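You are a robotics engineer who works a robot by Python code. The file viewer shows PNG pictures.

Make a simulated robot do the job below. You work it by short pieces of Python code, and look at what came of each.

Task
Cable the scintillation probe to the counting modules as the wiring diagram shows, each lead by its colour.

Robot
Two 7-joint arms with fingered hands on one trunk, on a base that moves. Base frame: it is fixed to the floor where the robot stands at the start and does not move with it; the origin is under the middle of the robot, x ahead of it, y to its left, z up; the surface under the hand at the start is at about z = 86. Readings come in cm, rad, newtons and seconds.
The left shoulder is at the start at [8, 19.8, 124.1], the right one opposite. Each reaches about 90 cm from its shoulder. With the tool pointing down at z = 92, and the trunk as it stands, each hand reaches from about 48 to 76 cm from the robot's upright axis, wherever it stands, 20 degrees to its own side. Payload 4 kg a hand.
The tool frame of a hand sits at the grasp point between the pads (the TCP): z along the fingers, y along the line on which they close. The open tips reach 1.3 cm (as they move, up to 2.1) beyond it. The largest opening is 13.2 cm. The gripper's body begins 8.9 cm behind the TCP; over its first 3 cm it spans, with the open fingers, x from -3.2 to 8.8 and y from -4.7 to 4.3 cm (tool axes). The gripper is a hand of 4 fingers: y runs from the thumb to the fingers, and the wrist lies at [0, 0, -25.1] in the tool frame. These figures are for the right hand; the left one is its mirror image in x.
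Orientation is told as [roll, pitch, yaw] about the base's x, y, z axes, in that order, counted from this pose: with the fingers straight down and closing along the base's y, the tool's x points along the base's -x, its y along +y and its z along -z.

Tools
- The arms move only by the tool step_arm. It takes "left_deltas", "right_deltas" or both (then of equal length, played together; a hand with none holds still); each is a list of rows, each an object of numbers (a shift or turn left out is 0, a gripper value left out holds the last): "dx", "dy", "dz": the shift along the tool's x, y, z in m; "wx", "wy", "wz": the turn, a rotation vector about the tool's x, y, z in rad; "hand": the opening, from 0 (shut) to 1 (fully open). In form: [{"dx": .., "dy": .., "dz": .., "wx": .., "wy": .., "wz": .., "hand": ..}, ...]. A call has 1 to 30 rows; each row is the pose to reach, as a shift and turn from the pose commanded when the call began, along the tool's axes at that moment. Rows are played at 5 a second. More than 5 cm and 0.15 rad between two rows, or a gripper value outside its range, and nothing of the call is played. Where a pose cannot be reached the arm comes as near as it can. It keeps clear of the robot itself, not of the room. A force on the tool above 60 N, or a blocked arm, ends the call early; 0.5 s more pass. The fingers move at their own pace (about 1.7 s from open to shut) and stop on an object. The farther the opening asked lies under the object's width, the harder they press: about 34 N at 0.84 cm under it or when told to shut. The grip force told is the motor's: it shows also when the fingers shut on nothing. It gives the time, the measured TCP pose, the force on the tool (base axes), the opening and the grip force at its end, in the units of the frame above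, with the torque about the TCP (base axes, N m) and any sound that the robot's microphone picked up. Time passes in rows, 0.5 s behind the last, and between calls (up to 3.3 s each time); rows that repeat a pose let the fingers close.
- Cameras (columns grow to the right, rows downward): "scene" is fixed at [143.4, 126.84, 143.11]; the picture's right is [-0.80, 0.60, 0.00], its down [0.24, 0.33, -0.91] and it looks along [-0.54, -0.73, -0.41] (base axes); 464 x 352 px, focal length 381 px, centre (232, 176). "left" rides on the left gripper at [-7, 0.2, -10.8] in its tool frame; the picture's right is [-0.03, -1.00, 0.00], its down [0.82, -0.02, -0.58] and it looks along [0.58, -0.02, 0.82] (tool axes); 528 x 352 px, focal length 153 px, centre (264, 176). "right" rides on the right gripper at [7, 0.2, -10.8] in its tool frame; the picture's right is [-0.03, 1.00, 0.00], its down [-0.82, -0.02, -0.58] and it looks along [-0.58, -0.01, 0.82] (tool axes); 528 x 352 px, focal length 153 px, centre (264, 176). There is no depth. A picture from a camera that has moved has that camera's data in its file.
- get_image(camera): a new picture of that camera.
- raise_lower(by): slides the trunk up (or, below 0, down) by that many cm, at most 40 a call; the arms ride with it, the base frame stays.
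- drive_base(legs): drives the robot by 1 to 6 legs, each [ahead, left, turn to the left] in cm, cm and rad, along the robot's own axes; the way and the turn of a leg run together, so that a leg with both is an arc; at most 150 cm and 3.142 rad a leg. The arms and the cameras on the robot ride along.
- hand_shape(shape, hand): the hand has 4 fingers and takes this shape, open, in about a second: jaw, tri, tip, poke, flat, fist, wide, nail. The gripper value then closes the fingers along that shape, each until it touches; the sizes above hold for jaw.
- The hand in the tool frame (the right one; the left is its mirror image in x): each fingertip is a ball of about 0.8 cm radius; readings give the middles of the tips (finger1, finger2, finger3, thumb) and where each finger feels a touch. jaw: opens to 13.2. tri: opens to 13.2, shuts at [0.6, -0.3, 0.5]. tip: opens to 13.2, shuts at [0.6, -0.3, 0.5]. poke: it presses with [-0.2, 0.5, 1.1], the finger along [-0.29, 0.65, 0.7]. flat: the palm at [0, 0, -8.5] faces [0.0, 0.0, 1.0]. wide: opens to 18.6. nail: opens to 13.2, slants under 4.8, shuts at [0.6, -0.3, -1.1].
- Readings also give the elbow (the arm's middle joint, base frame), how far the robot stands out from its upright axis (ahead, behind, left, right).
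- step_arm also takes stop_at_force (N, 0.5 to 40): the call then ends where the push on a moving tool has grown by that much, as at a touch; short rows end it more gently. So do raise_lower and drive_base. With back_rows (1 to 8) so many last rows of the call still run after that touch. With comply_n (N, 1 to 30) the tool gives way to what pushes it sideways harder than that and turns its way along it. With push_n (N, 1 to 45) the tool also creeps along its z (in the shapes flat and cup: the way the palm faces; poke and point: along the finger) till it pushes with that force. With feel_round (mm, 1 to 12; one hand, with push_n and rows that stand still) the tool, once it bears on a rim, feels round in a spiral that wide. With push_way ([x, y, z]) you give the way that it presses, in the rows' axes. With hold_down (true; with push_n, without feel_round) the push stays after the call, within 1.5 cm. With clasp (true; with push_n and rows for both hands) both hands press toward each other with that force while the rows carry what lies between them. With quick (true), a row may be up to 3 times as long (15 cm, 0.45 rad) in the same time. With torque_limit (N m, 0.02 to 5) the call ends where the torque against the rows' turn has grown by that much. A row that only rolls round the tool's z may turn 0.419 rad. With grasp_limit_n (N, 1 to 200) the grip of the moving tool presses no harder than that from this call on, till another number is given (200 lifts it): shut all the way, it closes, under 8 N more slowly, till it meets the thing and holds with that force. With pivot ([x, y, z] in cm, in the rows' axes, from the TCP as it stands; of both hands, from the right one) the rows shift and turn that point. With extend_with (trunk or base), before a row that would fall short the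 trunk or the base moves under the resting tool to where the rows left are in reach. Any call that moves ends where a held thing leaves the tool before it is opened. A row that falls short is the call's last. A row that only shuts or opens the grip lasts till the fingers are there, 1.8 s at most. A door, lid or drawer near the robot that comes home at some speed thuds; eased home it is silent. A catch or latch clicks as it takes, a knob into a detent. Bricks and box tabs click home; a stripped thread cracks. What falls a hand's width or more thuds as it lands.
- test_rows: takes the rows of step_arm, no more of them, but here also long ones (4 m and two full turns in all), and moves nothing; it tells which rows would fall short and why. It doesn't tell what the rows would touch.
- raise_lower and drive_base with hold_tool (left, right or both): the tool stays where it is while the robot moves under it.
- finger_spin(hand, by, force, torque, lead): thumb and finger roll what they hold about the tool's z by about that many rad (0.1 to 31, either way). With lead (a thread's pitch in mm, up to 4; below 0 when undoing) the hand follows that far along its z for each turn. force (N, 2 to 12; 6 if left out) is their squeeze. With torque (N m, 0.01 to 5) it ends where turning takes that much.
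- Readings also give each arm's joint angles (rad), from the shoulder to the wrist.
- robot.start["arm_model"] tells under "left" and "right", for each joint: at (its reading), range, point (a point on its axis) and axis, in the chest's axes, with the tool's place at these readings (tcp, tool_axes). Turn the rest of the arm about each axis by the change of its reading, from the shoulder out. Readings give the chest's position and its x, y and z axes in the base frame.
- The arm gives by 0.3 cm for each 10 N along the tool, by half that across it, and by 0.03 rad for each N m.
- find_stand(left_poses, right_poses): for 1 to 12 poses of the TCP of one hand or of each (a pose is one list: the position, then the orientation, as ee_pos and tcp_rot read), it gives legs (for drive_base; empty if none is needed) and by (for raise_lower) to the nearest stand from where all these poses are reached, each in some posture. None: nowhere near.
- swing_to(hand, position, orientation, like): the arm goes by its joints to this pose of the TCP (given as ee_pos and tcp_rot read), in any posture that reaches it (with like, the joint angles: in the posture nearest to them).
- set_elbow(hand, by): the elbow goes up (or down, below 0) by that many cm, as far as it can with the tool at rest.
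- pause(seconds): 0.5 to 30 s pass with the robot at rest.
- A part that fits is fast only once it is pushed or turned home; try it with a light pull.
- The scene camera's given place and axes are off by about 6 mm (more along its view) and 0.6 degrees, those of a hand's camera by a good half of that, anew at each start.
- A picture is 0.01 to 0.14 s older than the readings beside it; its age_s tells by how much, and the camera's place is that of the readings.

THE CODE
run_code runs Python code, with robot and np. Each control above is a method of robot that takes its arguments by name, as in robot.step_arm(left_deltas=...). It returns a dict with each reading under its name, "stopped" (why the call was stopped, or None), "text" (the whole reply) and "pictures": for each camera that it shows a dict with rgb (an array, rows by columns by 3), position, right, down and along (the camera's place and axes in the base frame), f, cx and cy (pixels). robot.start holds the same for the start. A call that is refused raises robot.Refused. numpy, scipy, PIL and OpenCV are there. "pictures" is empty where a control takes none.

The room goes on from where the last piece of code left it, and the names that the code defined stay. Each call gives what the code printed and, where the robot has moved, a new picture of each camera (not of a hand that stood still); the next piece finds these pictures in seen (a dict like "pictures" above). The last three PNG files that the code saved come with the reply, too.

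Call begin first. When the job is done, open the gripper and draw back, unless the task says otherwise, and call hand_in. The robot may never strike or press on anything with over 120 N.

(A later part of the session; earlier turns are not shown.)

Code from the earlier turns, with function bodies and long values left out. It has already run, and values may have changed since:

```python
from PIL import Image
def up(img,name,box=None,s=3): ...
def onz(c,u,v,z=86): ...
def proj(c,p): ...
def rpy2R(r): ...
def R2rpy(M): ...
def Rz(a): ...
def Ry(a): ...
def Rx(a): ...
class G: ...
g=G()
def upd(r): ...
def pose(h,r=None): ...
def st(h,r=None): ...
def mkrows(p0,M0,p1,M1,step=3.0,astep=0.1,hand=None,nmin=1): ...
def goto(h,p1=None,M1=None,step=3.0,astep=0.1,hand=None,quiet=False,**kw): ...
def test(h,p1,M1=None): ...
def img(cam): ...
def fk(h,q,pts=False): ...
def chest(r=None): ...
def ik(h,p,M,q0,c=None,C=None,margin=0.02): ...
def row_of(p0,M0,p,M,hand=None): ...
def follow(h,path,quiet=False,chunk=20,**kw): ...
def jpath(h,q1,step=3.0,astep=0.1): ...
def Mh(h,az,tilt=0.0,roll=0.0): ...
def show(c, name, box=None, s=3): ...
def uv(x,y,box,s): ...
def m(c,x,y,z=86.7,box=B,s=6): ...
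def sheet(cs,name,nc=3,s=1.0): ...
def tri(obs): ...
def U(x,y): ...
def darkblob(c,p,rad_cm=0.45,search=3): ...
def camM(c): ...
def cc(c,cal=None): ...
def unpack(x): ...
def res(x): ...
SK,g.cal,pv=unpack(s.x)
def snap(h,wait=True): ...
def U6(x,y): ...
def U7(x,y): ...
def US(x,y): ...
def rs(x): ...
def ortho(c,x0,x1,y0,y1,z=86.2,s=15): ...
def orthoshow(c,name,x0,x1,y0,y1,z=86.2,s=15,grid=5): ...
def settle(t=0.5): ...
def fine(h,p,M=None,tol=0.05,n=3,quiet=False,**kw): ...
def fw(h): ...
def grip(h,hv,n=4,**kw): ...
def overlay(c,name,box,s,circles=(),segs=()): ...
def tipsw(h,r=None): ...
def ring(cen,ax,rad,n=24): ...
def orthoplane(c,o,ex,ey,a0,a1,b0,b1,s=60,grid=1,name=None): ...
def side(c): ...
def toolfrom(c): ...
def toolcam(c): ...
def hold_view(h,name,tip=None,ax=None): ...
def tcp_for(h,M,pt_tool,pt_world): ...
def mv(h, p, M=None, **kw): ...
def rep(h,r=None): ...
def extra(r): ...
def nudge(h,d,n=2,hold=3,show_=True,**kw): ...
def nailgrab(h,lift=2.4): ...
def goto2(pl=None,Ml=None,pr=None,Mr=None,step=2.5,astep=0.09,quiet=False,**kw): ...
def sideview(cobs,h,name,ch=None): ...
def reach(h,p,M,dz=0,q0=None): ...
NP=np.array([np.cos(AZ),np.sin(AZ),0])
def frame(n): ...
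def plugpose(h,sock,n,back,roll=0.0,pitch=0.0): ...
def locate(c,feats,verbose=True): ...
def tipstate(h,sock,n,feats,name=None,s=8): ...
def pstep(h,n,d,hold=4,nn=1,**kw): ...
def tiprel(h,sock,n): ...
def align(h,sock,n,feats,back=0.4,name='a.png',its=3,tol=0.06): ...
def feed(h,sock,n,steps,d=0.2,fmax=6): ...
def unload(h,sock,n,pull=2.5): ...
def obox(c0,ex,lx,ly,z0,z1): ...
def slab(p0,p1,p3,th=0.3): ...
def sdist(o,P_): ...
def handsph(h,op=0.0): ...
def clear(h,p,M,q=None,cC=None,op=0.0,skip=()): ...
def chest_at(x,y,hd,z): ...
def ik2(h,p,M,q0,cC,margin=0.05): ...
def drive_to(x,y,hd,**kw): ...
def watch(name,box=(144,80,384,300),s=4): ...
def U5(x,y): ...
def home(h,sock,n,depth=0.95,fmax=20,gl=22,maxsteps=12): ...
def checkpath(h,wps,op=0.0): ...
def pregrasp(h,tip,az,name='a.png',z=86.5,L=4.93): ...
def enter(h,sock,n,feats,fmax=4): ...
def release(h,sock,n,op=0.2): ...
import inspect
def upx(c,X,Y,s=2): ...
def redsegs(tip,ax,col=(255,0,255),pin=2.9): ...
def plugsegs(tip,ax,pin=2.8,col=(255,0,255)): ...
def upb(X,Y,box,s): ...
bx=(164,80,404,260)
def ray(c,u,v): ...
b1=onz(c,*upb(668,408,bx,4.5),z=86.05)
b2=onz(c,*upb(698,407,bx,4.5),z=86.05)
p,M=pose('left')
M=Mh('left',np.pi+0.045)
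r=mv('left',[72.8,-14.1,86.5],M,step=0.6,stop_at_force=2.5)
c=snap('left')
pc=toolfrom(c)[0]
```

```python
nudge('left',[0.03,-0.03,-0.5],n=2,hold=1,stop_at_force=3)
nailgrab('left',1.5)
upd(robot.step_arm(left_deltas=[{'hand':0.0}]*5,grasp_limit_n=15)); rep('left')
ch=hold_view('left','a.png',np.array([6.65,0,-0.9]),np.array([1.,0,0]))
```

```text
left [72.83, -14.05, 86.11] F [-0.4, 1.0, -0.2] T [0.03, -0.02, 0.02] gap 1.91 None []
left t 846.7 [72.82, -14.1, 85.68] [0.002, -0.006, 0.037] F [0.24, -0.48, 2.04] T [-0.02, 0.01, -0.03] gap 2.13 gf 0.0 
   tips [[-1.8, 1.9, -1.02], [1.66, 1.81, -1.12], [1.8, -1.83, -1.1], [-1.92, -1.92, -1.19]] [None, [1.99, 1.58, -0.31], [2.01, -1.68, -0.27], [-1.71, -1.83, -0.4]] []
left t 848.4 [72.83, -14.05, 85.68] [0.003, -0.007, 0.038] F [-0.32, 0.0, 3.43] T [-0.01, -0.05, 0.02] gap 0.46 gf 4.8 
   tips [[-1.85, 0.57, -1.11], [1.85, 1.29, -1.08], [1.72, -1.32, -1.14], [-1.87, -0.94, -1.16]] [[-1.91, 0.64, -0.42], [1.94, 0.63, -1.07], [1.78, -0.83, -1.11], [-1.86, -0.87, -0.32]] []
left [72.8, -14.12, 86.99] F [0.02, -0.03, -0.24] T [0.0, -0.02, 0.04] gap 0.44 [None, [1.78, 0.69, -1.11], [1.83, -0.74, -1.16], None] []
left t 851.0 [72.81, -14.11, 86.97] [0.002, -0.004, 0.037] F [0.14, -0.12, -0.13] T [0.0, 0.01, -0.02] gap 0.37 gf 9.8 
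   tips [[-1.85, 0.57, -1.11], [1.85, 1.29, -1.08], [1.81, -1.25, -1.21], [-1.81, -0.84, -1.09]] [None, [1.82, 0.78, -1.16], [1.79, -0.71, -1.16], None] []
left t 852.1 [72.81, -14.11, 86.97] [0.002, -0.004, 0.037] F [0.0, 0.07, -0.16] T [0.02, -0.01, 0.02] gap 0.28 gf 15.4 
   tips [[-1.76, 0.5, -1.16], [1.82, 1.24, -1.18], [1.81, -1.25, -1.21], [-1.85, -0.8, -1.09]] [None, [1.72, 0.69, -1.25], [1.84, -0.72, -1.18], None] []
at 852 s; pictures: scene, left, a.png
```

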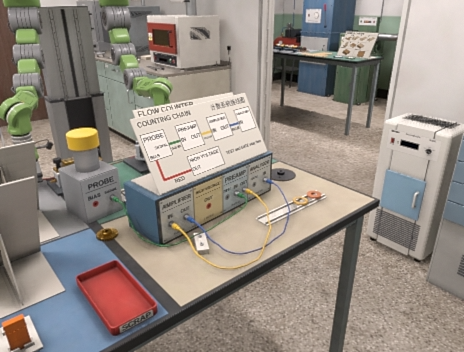

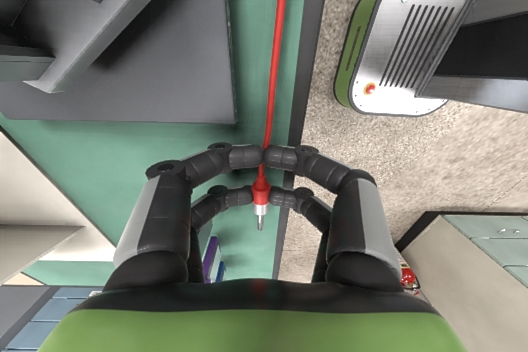

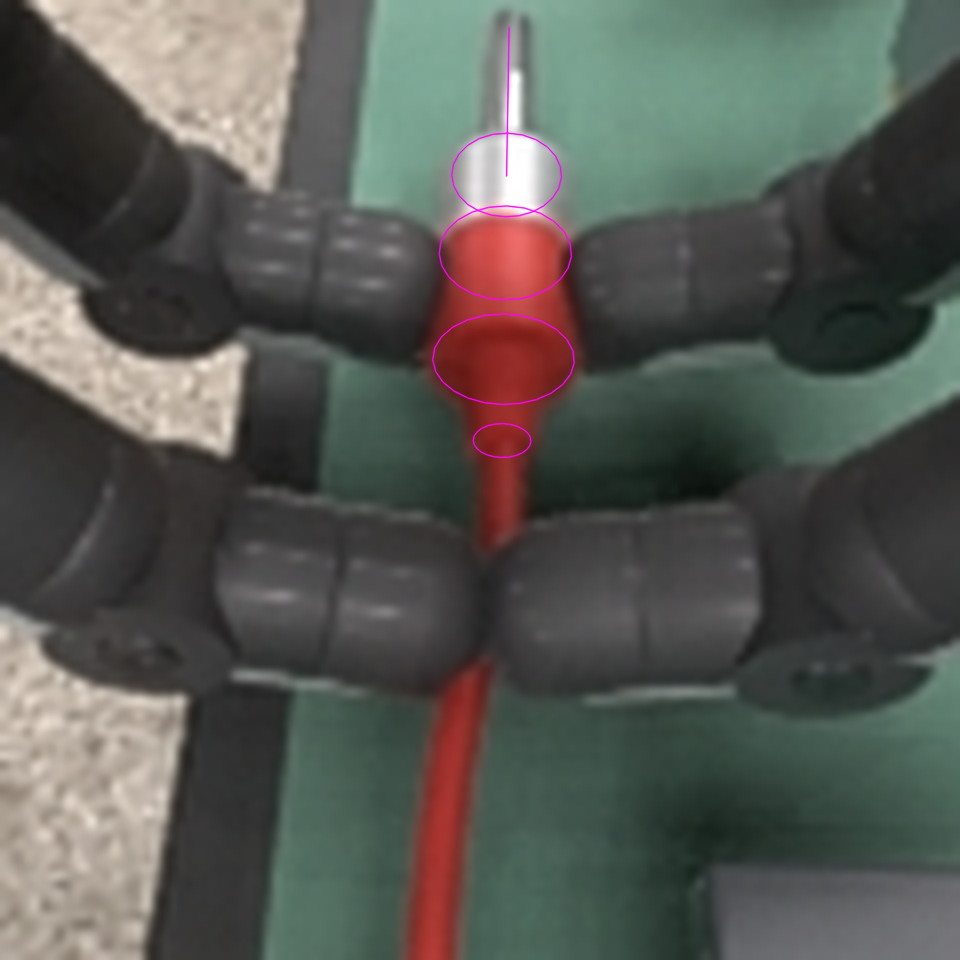

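```python
g.tip['left']=(np.array([6.65,0.0,-0.95]),np.array([1.,0,0]))
goto2([73.1,-14.3,90],None,[126,-11.8,90],None,step=0.8,stop_at_force=4)
goto2([74,-17,100],None,[125,-15,100],None,step=1.5,stop_at_force=4)
goto2([74,-21,106],None,[118,-21,106],None,step=1.5,stop_at_force=4)
cl=snap('left'); show(cl,'a.png',None,2)
```

```text
left [73.19, -14.27, 90.09] [0.002, -0.005, 0.038] err [0.1 0.  0.1] F [-0.9, 0.2, 0.1] gf 15.2 q [-0.103, 0.26, 0.557, 0.955, 2.367, 2.206, 2.492]
right [126.16, -11.91, 90.05] [0.0, 0.002, 0.012] err [ 0.2 -0.1  0. ] F [0.0, 0.1, -0.3] gf 14.8 q [0.351, 0.565, 0.26, 0.876, 2.428, 2.1, 2.073]
[]
left [74.06, -17.18, 100.05] [0.0, -0.004, 0.038] err [ 0.1 -0.2  0. ] F [-0.3, 0.2, 0.6] gf 15.5 q [-0.126, 0.08, 0.967, 0.953, 2.039, 2.653, 2.187]
right [125.06, -14.97, 100.02] [0.0, 0.003, 0.011] err [0.1 0.  0. ] F [-0.8, -0.2, -1.2] gf 14.7 q [0.351, 0.342, 0.675, 0.969, 2.061, 2.625, 1.707]
[]
left [73.98, -20.97, 105.98] [0.0, -0.004, 0.038] err [-0.  0. -0.] F [-0.5, -0.5, 0.1] gf 14.6 q [-0.136, -0.147, 1.415, 0.801, 1.833, 2.882, 1.993]
right [117.85, -20.98, 106.22] [0.0, 0.002, 0.012] err [-0.2  0.   0.2] F [0.4, 0.0, 0.0] gf 14.8 q [0.243, -0.127, 1.415, 0.778, 1.829, 2.882, 1.585]
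[]
at 864 s; pictures: scene, right, left, a.png
```

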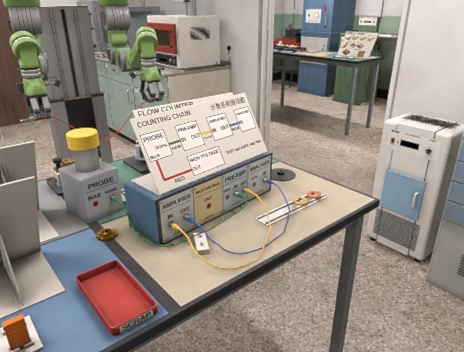

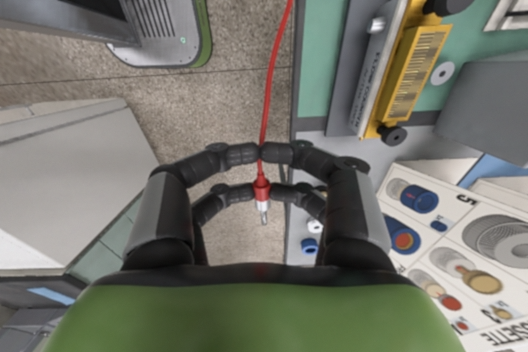

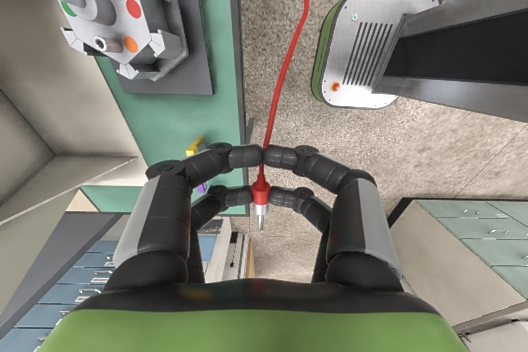

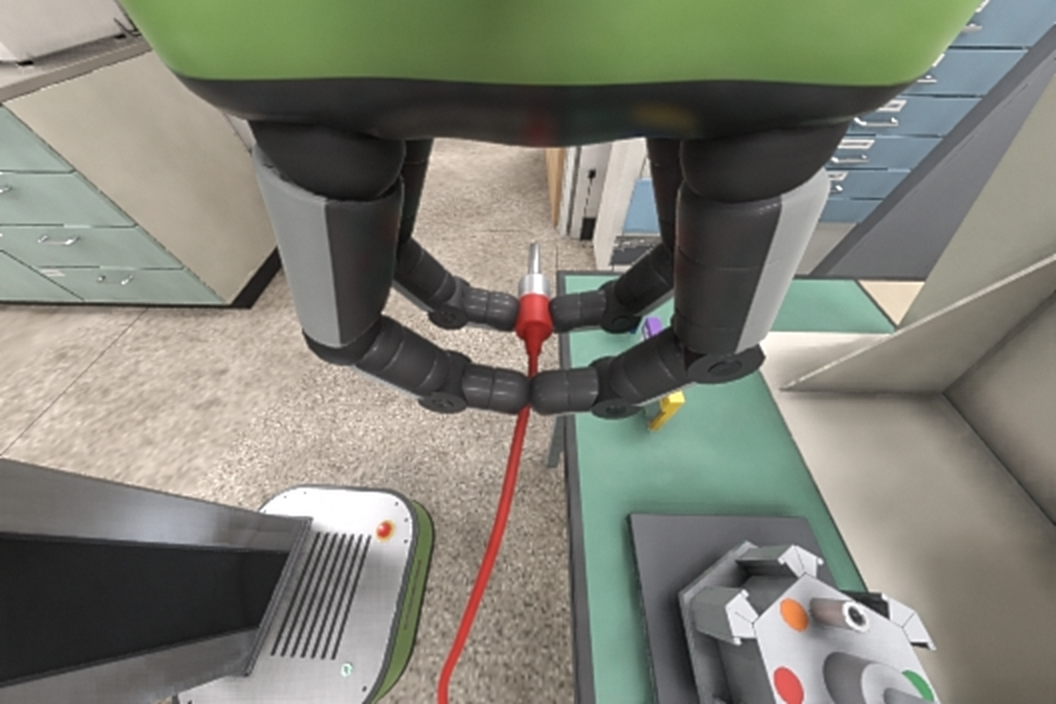

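```python
x0,y0,h0=g.last['robot x, y, heading']; cz=g.last['chest position'][2]; print(x0,y0,h0,cz)
goto2([x0-16,y0+50,106],Mh('left',1.571+0.5,0.2),[x0+20,y0+50,106],Mh('right',1.571-0.5,0.2),step=2)
goto2([x0-17,y0+51,cz-13],Mh('left',1.571+0.25,0.7),[x0+17,y0+51,cz-13],Mh('right',1.571-0.25,0.7),step=2)
r=upd(robot.raise_lower(by=141-g.last['chest position'][2])); print(r['stands out'],r['left_ee_pos'],r['right_ee_pos'],extra(r))
```

```text
88.4 -71.9 1.58 137.96
left [72.3, -21.91, 106.12] [-0.001, 0.205, -1.066] err [-0.1 -0.   0.1] F [0.7, -0.1, -1.0] gf 15.1 q [-0.182, -0.421, 1.541, 0.976, 2.019, 2.501, 1.201]
right [108.42, -22.05, 105.69] [0.005, -0.195, 1.066] err [ 0.  -0.1 -0.3] F [-0.1, -0.4, -0.6] gf 14.8 q [-0.035, -0.431, 1.477, 1.084, 2.005, 2.559, 1.044]
[]
left [71.6, -20.89, 124.77] [0.0, 0.698, -1.324] err [ 0.2  0.  -0.2] F [-0.2, 0.0, 0.2] gf 14.6 q [-0.264, -0.41, 1.682, 1.368, 1.714, 2.625, 0.74]
right [105.29, -20.68, 125.09] [-0.001, -0.699, 1.329] err [-0.1  0.2  0.1] F [0.2, -0.6, -0.6] gf 15.1 q [-0.227, -0.414, 1.676, 1.398, 1.698, 2.653, 0.7]
[]
[53.9, 27.5, 28.1, 27.9] [71.32, -20.89, 129.87] [105.26, -20.87, 130.13] []
at 872 s; pictures: scene, right, left
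```

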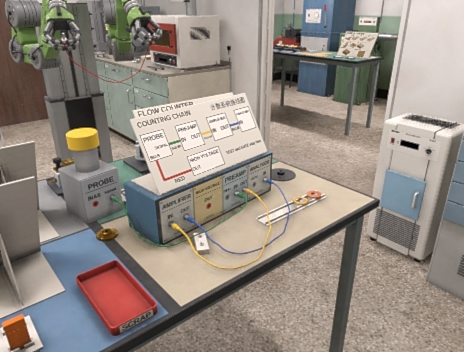

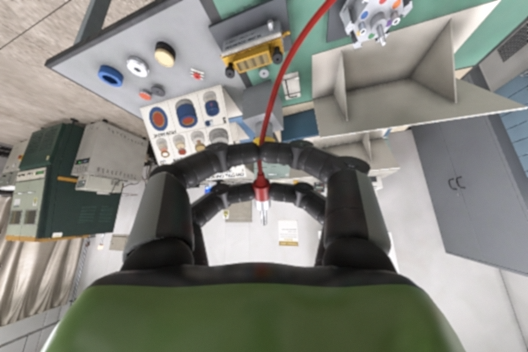

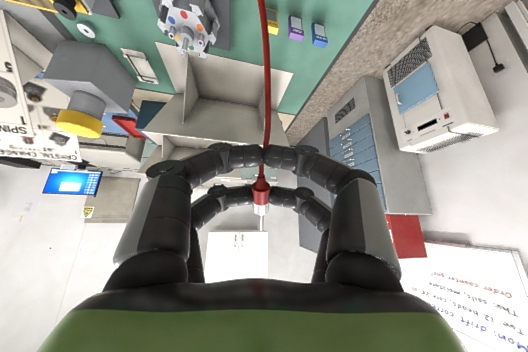

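```python
drive_to(-3,-74,1.571)
drive_to(-3,-74,0.0)
drive_to(-3,-74,-1.571)
drive_to(-3,-30,-1.571)
drive_to(-3,45,-1.571)
drive_to(-3,120,-1.571)
rep('left'); rep('right')
```

```text
base [-4.24, -73.43, 1.566] chest [-4.0, -73.23, 140.91] []
base [-3.2, -73.89, 0.018] chest [-2.91, -73.89, 140.79] []
base [-2.79, -73.8, -1.57] chest [-2.72, -74.18, 140.87] []
base [-2.95, -30.34, -1.571] chest [-2.99, -30.51, 140.81] []
base [-3.01, 44.14, -1.568] chest [-2.99, 44.36, 140.91] []
base [-2.44, 120.39, -1.596] chest [-1.9, 119.93, 140.85] []
left t 905.1 [13.27, 68.71, 129.69] [-0.002, 0.694, 1.789] F [0.2, -0.5, -0.6] T [-0.01, -0.01, 0.0] gap 0.25 gf 14.2 
   tips [[-1.82, 0.49, -1.0], [1.82, 1.19, -1.24], [1.81, -1.25, -1.21], [-1.89, -0.65, -1.05]] [None, [1.85, 0.69, -1.28], [1.81, -0.77, -1.24], None] []
right t 905.1 [-20.68, 69.64, 129.87] [-0.001, -0.698, -1.844] F [-0.5, -0.4, -0.8] T [-0.03, 0.03, 0.0] gap 0.21 gf 14.9 
   tips [[1.79, 0.44, -1.18], [-1.82, 1.11, -1.19], [-1.8, -1.37, -1.19], [1.8, -0.81, -1.02]] [None, [-1.84, 0.58, -1.04], [-1.83, -0.82, -1.16], None] []
at 905 s; pictures: scene, right, left
```

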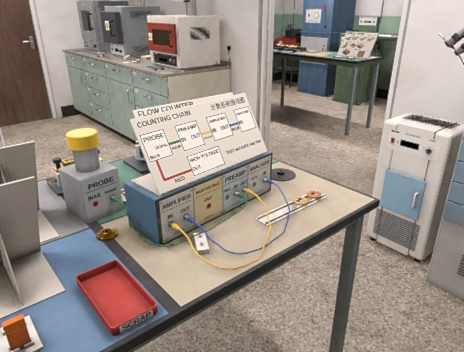

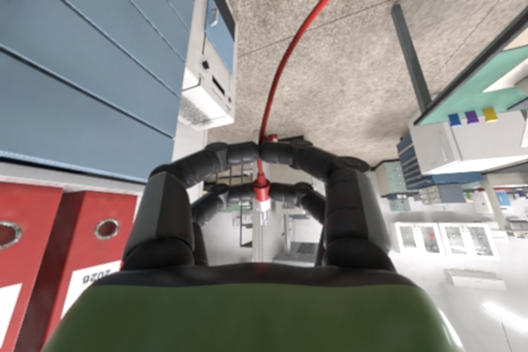

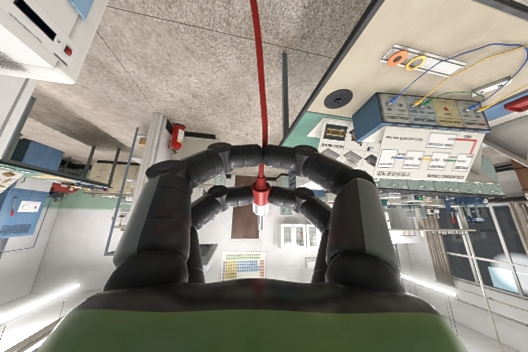

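```python
drive_to(45,124,-1.571)
drive_to(95,124,-1.571)
x0,y0,h0=g.last['robot x, y, heading']; cz=g.last['chest position'][2]
goto2([x0+14,y0-50,118],Mh('left',-1.571,0.5),[x0-14,y0-50,118],Mh('right',-1.571,0.5),step=2)
goto2([x0+11,y0-49,116],Mh('left',-1.571-0.45,0.3),[x0-10,y0-52,110],Mh('right',-1.571,0.1),step=2)
cl=snap('left'); cr=snap('right',False); show(cl,'a.png',None,2)
sideview(cl,'right','b.png',cr)
```

```text
base [45.78, 124.75, -1.567] chest [45.5, 124.65, 140.86] []
base [94.9, 124.3, -1.564] chest [94.53, 124.05, 140.79] []
left [109.02, 74.23, 118.06] [0.004, 0.496, 1.57] err [ 0.1 -0.1  0.1] F [0.6, 2.0, -0.9] gf 14.7 q [-0.185, -0.438, 1.405, 1.51, 1.967, 2.625, 0.606]
right [80.93, 74.49, 118.1] [-0.002, -0.499, -1.569] err [0.  0.2 0.1] F [-0.1, -0.1, -0.2] gf 15.5 q [-0.197, -0.475, 1.435, 1.508, 1.969, 2.602, 0.642]
[]
left [105.92, 75.32, 115.92] [-0.006, 0.304, 1.122] err [ 0.   0.  -0.1] F [-0.6, -0.6, 0.0] gf 14.3 q [-0.164, -0.433, 1.552, 1.206, 2.04, 2.749, 0.14]
right [85.09, 72.23, 110.1] [0.004, -0.104, -1.574] err [ 0.2 -0.1  0.1] F [0.5, -0.7, 0.3] gf 15.2 q [-0.232, -0.169, 1.407, 0.88, 1.969, 2.702, 0.653]
[]
at 940 s; pictures: scene, right, left, a.png, b.png
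```

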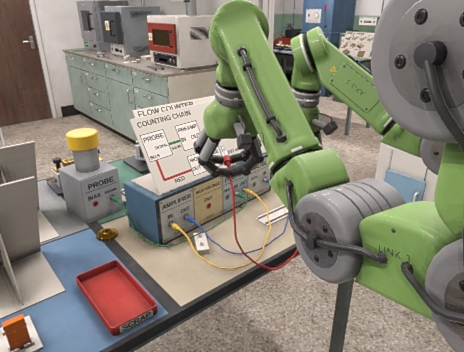

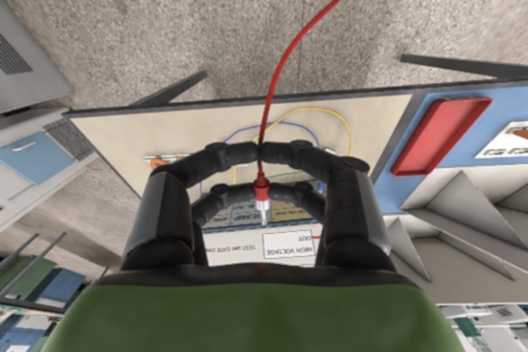

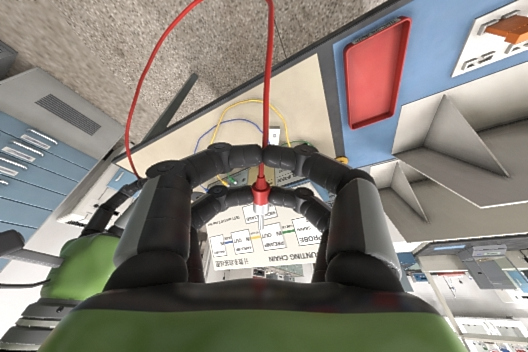

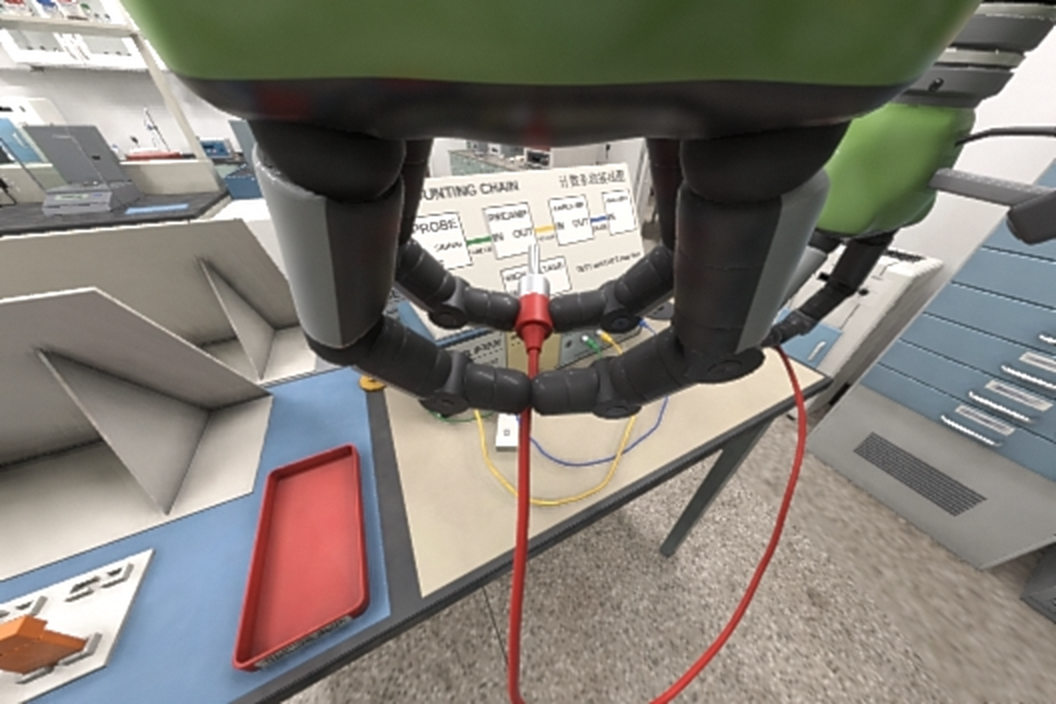

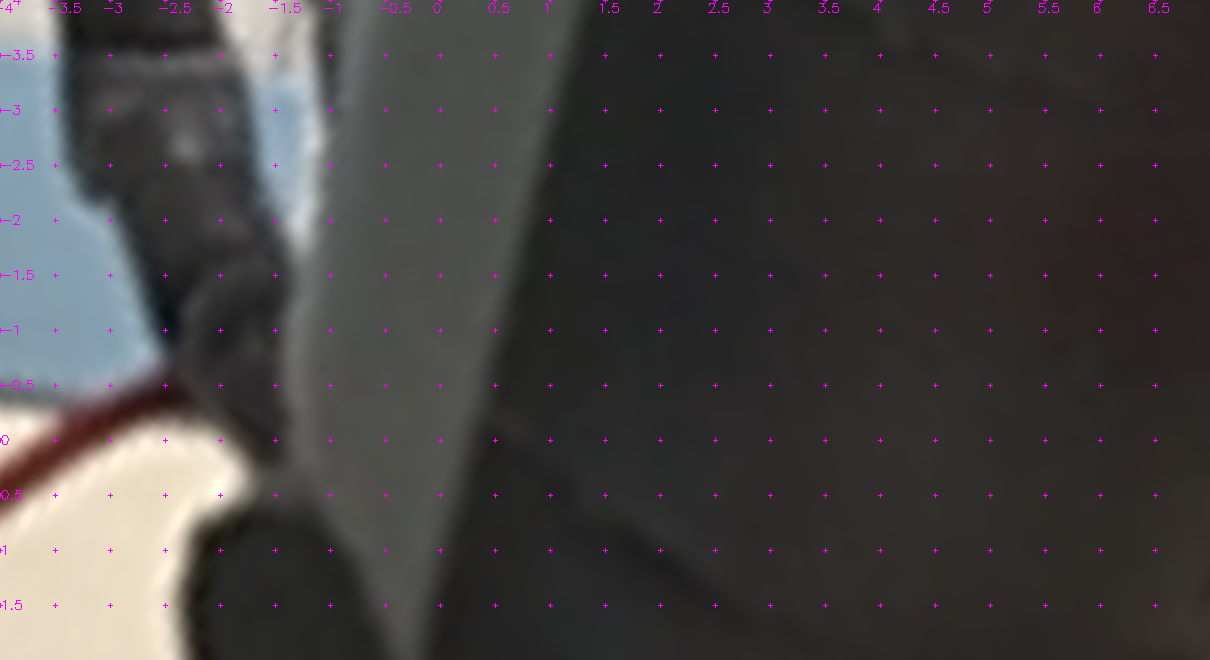

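```python
goto2([x0+9,y0-56,116],Mh('left',-1.571,0.5),[x0-9,y0-50,112],Mh('right',-1.571,0.1),step=2)
cl=snap('left'); cr=snap('right',False); show(cl,'a.png',None,2)
sideview(cl,'right','b.png',cr)
```

```text
left [103.73, 68.33, 115.94] [0.003, 0.494, 1.573] err [-0.2  0.  -0.1] F [-0.2, 0.7, -0.1] gf 15.3 q [-0.297, -0.134, 1.131, 1.389, 2.056, 2.447, 0.836]
right [85.68, 74.4, 112.05] [-0.005, -0.099, -1.576] err [-0.2  0.1  0. ] F [-0.6, 0.4, -0.5] gf 15.1 q [-0.267, -0.265, 1.552, 0.846, 1.89, 2.777, 0.614]
[]
at 943 s; pictures: scene, right, left, a.png, b.png
```

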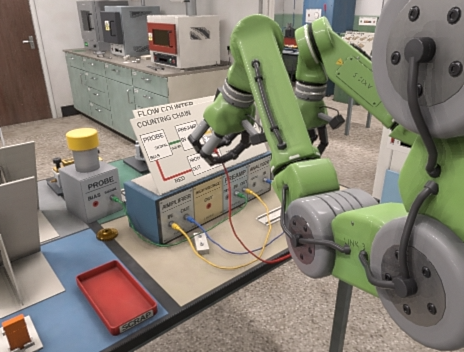

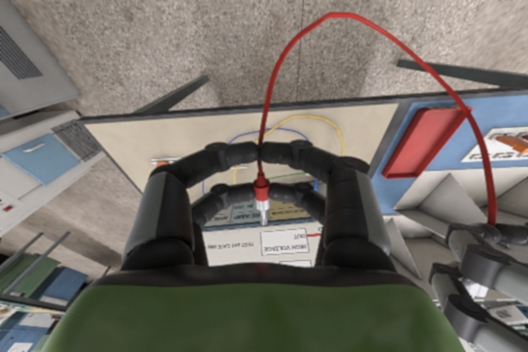

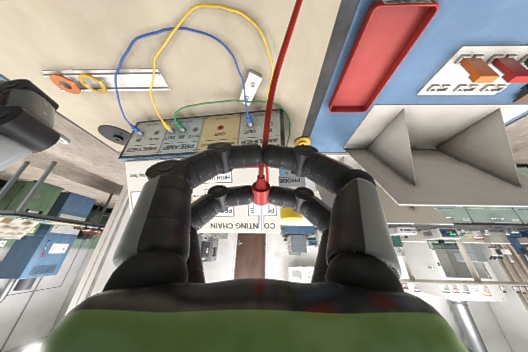

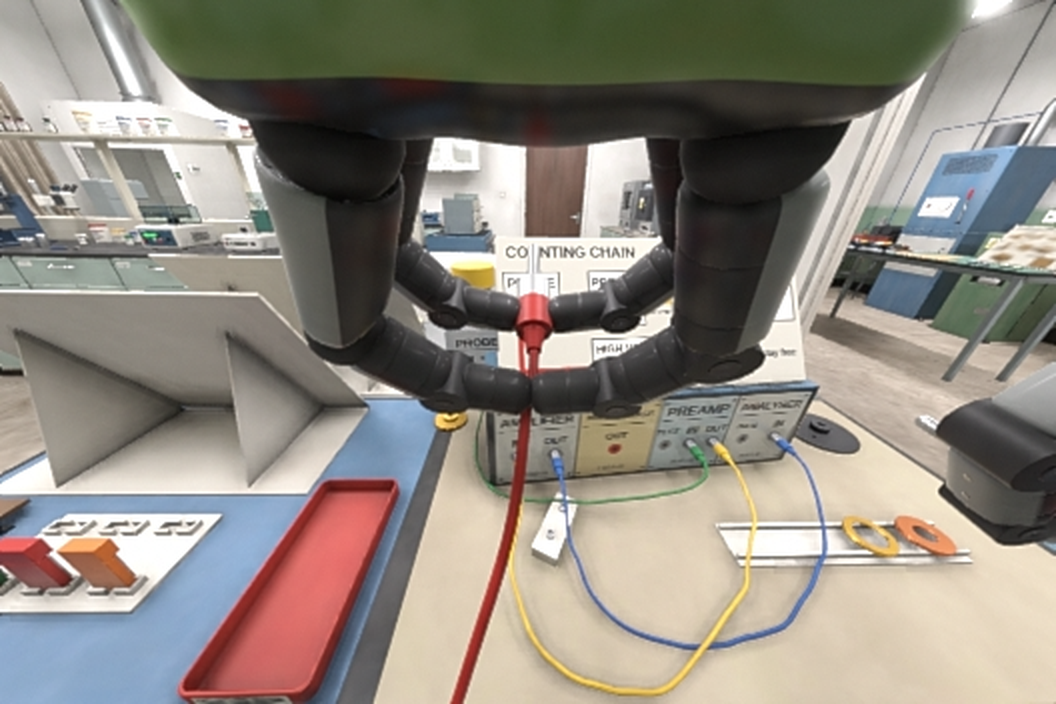

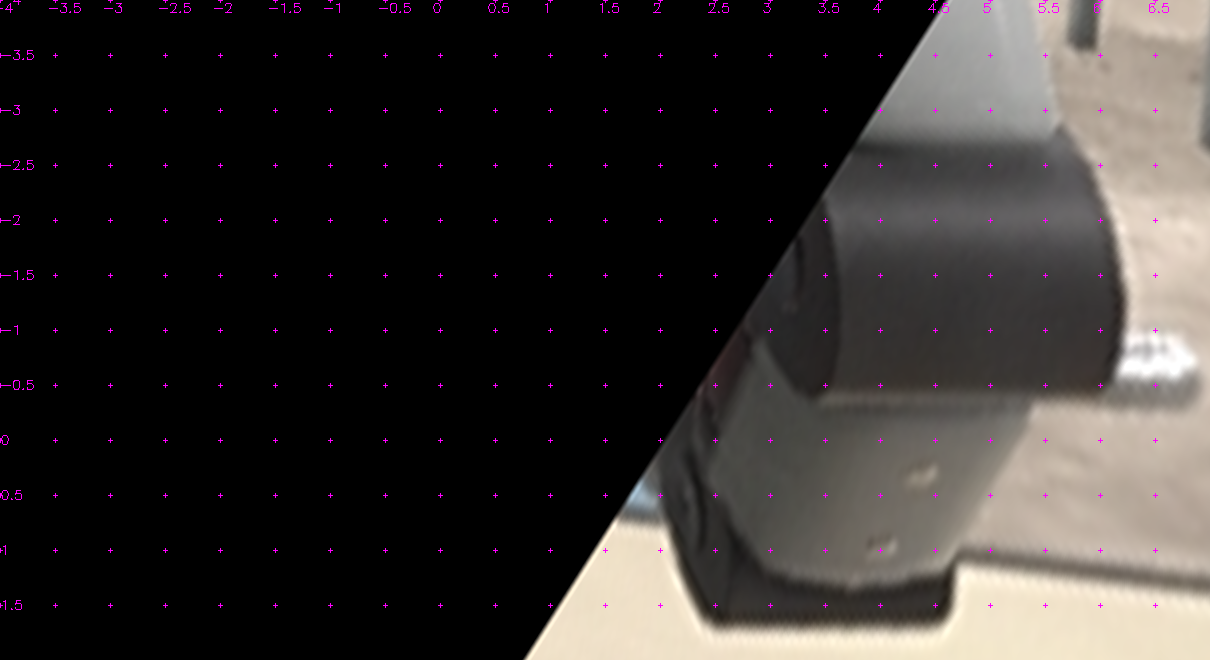

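```python
goto2([x0+9,y0-54,116],Mh('left',-1.571,0.5),[x0-10,y0-54,110],Mh('right',-0.85,0.0),step=2)
cl=snap('left'); cr=snap('right',False)
a=sideview(cl,'right',None,cr)
goto2([x0+10,y0-54,110],Mh('left',-2.29,0.0),[x0-9,y0-54,116],Mh('right',-1.571,0.5),step=2)
cl=snap('left'); cr=snap('right',False)
b=sideview(cr,'left',None,cl)
Image.fromarray(a).save('a.png'); Image.fromarray(b).save('b.png')
```

```text
left [103.9, 70.38, 115.98] [-0.002, 0.5, 1.567] err [ 0.   0.1 -0. ] F [-0.1, -0.4, -0.6] gf 14.6 q [-0.314, -0.222, 1.173, 1.454, 2.018, 2.477, 0.819]
right [85.08, 70.26, 109.8] [0.001, -0.002, -0.84] err [ 0.2 -0.  -0.2] F [-0.3, 0.3, 0.0] gf 15.3 q [-0.209, 0.007, 1.452, 0.518, 2.075, 2.606, -0.01]
[]
left [104.99, 70.23, 109.96] [0.003, 0.006, 0.856] err [ 0.1 -0.1 -0. ] F [0.6, -0.2, 0.2] gf 15.0 q [-0.209, 0.019, 1.375, 0.611, 2.032, 2.662, -0.056]
right [86.07, 70.18, 116.14] [0.006, -0.498, -1.57] err [ 0.2 -0.1  0.1] F [-0.1, -0.1, -0.3] gf 15.1 q [-0.309, -0.323, 1.316, 1.339, 2.122, 2.342, 0.939]
[]
at 949 s; pictures: scene, right, left, a.png, b.png
```

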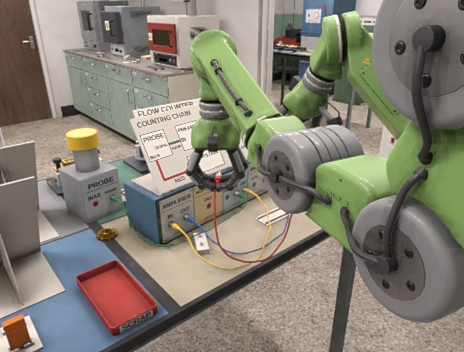

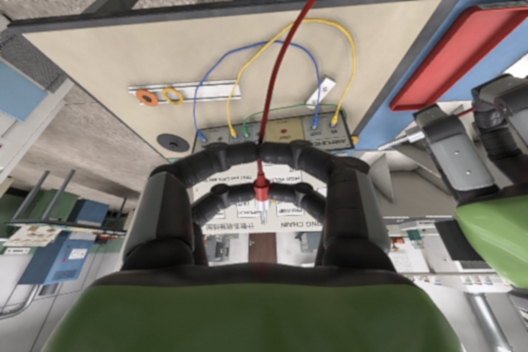

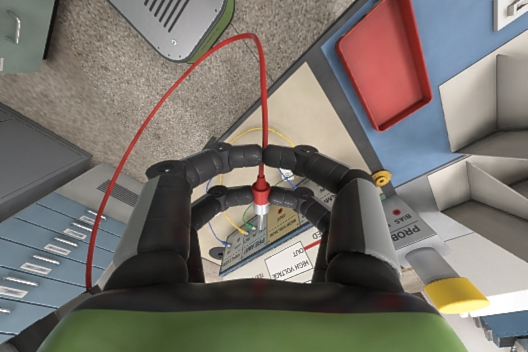

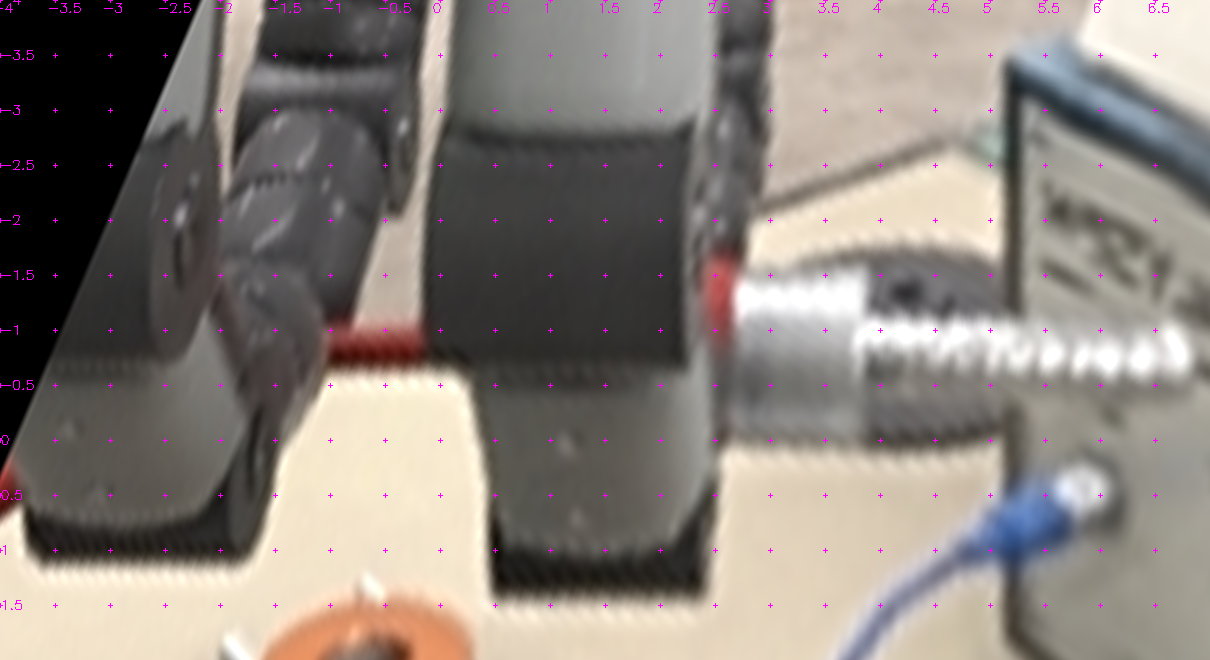

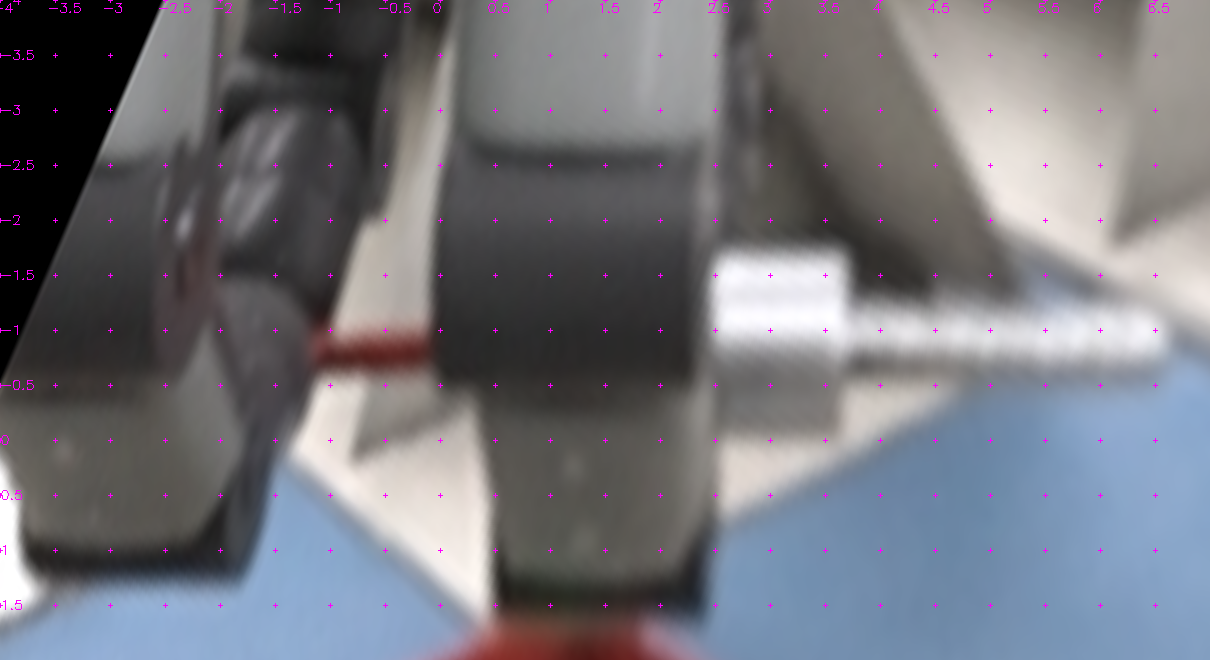

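```python
plugsegs.__defaults__=(2.9,(255,0,255))
goto2([x0+14,y0-56,114],Mh('left',-1.571,0.35),[x0-8,y0-55,108],Mh('right',-1.5,0.0),step=2)
g.tip['right']=(np.array([-6.8,-0.03,-0.8]),np.array([-1.,0.03,0.03]))
g.tip['left']=(np.array([6.65,0.0,-0.9]),np.array([1.,0,0.0]))
for h,n in (('right','a.png'),('left','b.png')):
    c=snap(h); overlay(toolcam(c),n,(224,110,304,210),11,[],plugsegs(*g.tip[h]))
```

```text
left [108.77, 68.32, 114.03] [-0.007, 0.343, 1.567] err [-0.1  0.   0. ] F [-1.2, -0.2, -1.0] gf 15.6 q [-0.154, -0.152, 1.222, 1.197, 2.107, 2.489, 0.709]
right [86.93, 69.23, 107.87] [-0.007, -0.002, -1.505] err [ 0.  -0.1 -0.1] F [0.1, -0.4, 0.4] gf 14.5 q [-0.248, 0.079, 1.211, 0.684, 2.073, 2.594, 0.698]
[]
at 953 s; pictures: scene, right, left, a.png, b.png
```

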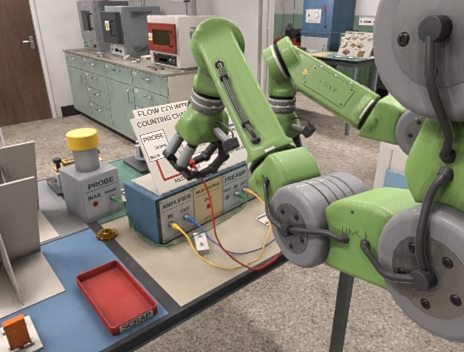

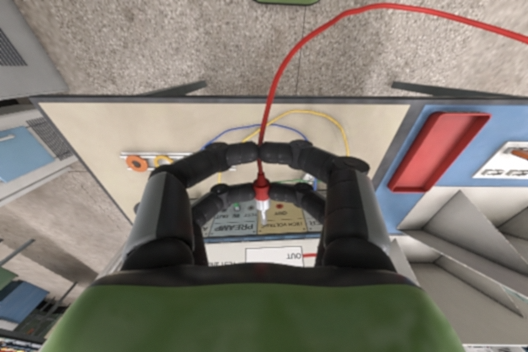

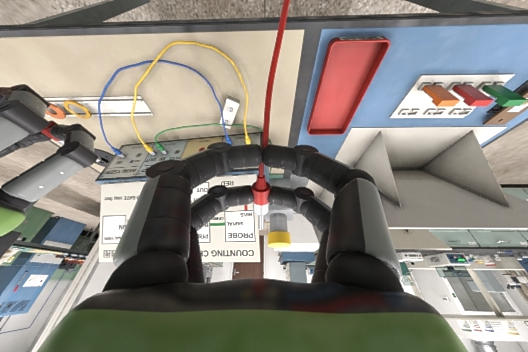

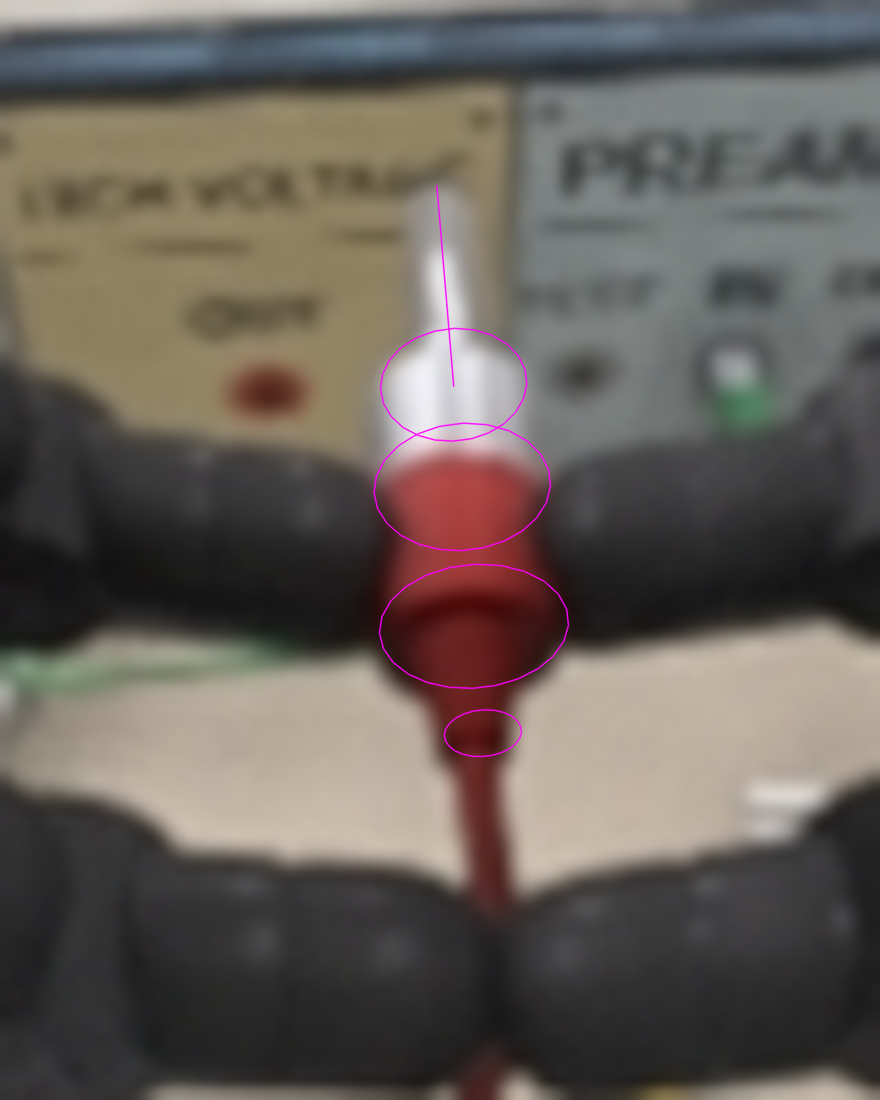

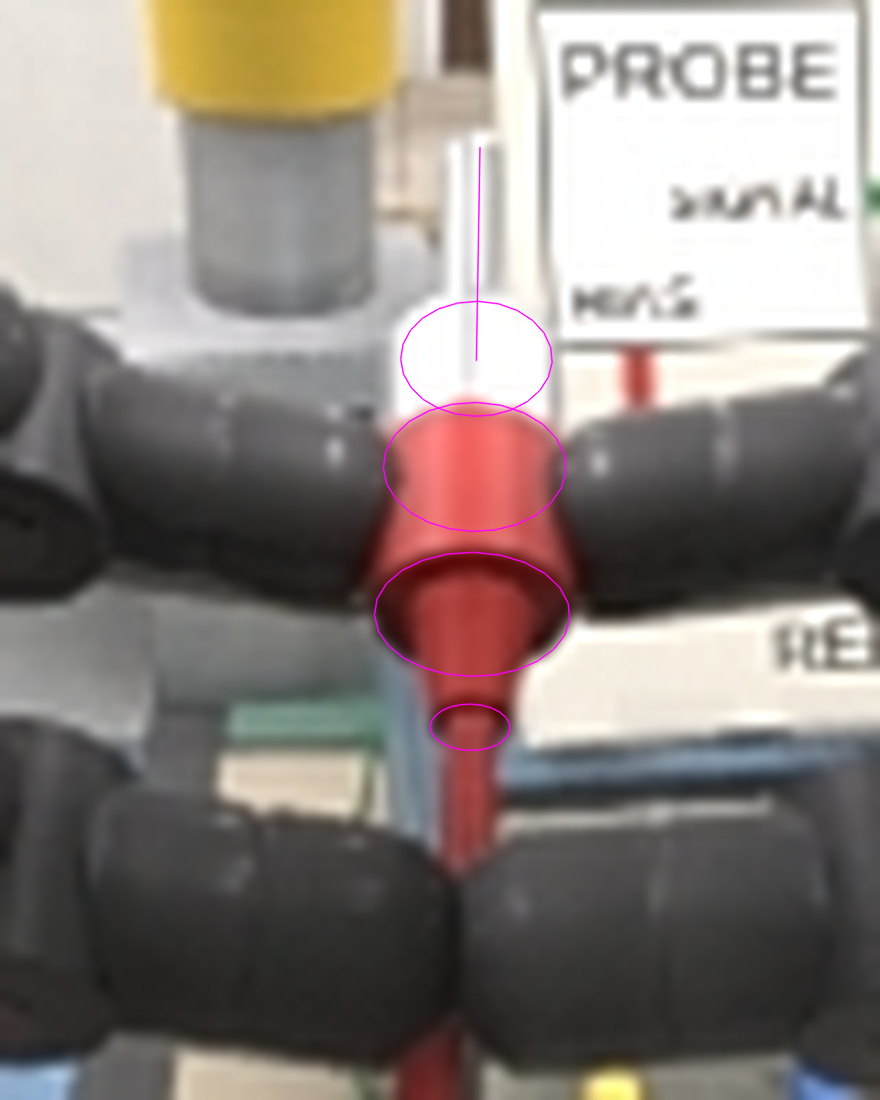

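```python
g.tip['right']=(np.array([-6.7,-0.02,-0.72]),np.array([-1.,0.02,0.03]))
g.tip['left']=(np.array([6.65,-0.04,-0.9]),np.array([1.,0,0.0]))
goto2([113,66,113],Mh('left',-0.9,0.45),[89,66,106],Mh('right',-1.45,0.0),step=2)
drive_to(98,114,-1.571,hold_tool='both')
r=upd(robot.raise_lower(by=134-g.last['chest position'][2],hold_tool='both')); print(r['chest position'],extra(r))
p3,M3=plugpose('right',SK['HV'],NP,3.0,0.0); print(p3)
checkpath('right',[(p3+[0,2,8],M3),(p3,M3),plugpose('right',SK['HV'],NP,-2.9,0.0)])
```

```text
left [113.05, 66.0, 112.95] [-0.008, 0.452, 2.235] err [ 0.  0. -0.] F [-0.1, -0.3, 0.5] gf 14.7 q [-0.206, -0.017, 1.035, 1.211, 1.831, 2.449, 1.311]
right [88.84, 65.95, 105.97] [0.006, 0.0, -1.456] err [-0.2 -0.  -0. ] F [-0.3, -0.7, -0.5] gf 15.1 q [-0.262, 0.276, 0.974, 0.665, 2.194, 2.461, 0.771]
[]
base [97.86, 114.3, -1.571] chest [97.74, 113.72, 142.5] []
[97.74, 113.68, 141.75] ['right hand out of reach, approached as far as the arm can: row 1']
[90.58433872 56.58592051 90.60732616]
  wp [90.6 58.6 98.6] ikerr 0.0 clear (8.9, 'crate', 'dip') q [-0.27  0.13  0.85  0.87  2.3   2.3   0.87]
  wp [90.6 56.6 90.6] ikerr 0.0 clear (4.9, 'table', 'tip') q [-0.26  0.28  0.57  0.79  2.49  1.96  1.06]
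  wp [91.4 50.7 90.6] ikerr 0.0 clear (0.6, 'crate', 'palm') q [-0.25  0.66  0.3   0.53  2.59  1.76  1.15]
at 960 s; pictures: scene, right, left
```

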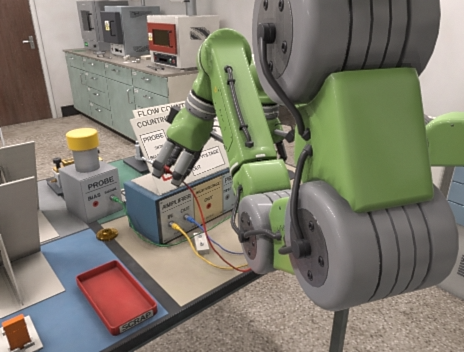

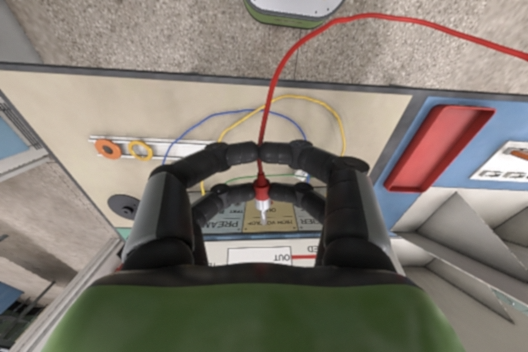

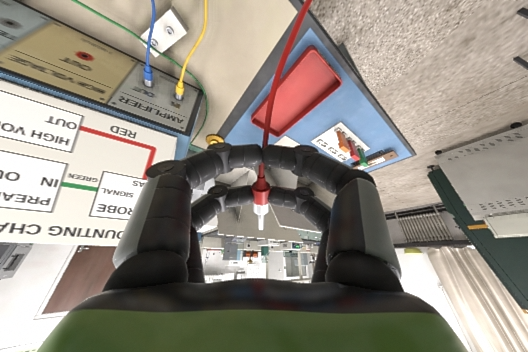

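```python
goto2([119,64,113],Mh('left',-0.9,0.5),p3+[0,2,8],M3,step=1.5)
r=upd(robot.raise_lower(by=-5,hold_tool='both')); print(r['chest position'],extra(r))
goto('right',p3,M3,step=1.0,stop_at_force=4)
FE={k:v for k,v in SK.items() if k in ('HV','TEST','GATE')}
tipstate('right',SK['HV'],NP,FE,'a.png')
c=snap('right',False); show(c,'b.png',None,2)
```

```text
left [119.16, 64.2, 112.85] [0.002, 0.495, 2.239] err [ 0.2  0.2 -0.2] F [-0.1, 0.9, -0.2] gf 15.2 q [-0.176, -0.41, 1.187, 1.538, 1.752, 2.52, 1.203]
right [90.48, 58.69, 98.62] [-0.002, -0.027, -1.449] err [-0.1  0.1  0. ] F [0.7, -1.1, -0.4] gf 14.9 q [-0.264, 0.103, 0.881, 0.864, 2.3, 2.293, 0.874]
[]
[97.7, 113.64, 140.9] ['right hand out of reach, approached as far as the arm can: row 1']
right t 968.4 p [90.62, 56.35, 90.59] rot [0.001, -0.03, -1.447] F [-0.3, 0.3, 0.7] T [0.03, -0.02, 0.0] gap 0.19 gf 14.8 stop None
  err [ 0.04 -0.24 -0.02] 0.001 q [-0.25, 0.274, 0.571, 0.829, 2.473, 2.012, 1.028]
 feats [('HV', [0.1, -0.1]), ('GATE', [-0.0, -0.0])] corr [-0.062  0.177  0.004 -0.002 -0.     0.   ]
 tip fwd/left/up: vision [-2.65 -0.04  0.09] readings [-2.77 -0.02  0.  ] axis [ 1.    -0.003  0.001]
at 969 s; pictures: scene, right, left, a.png, b.png
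```

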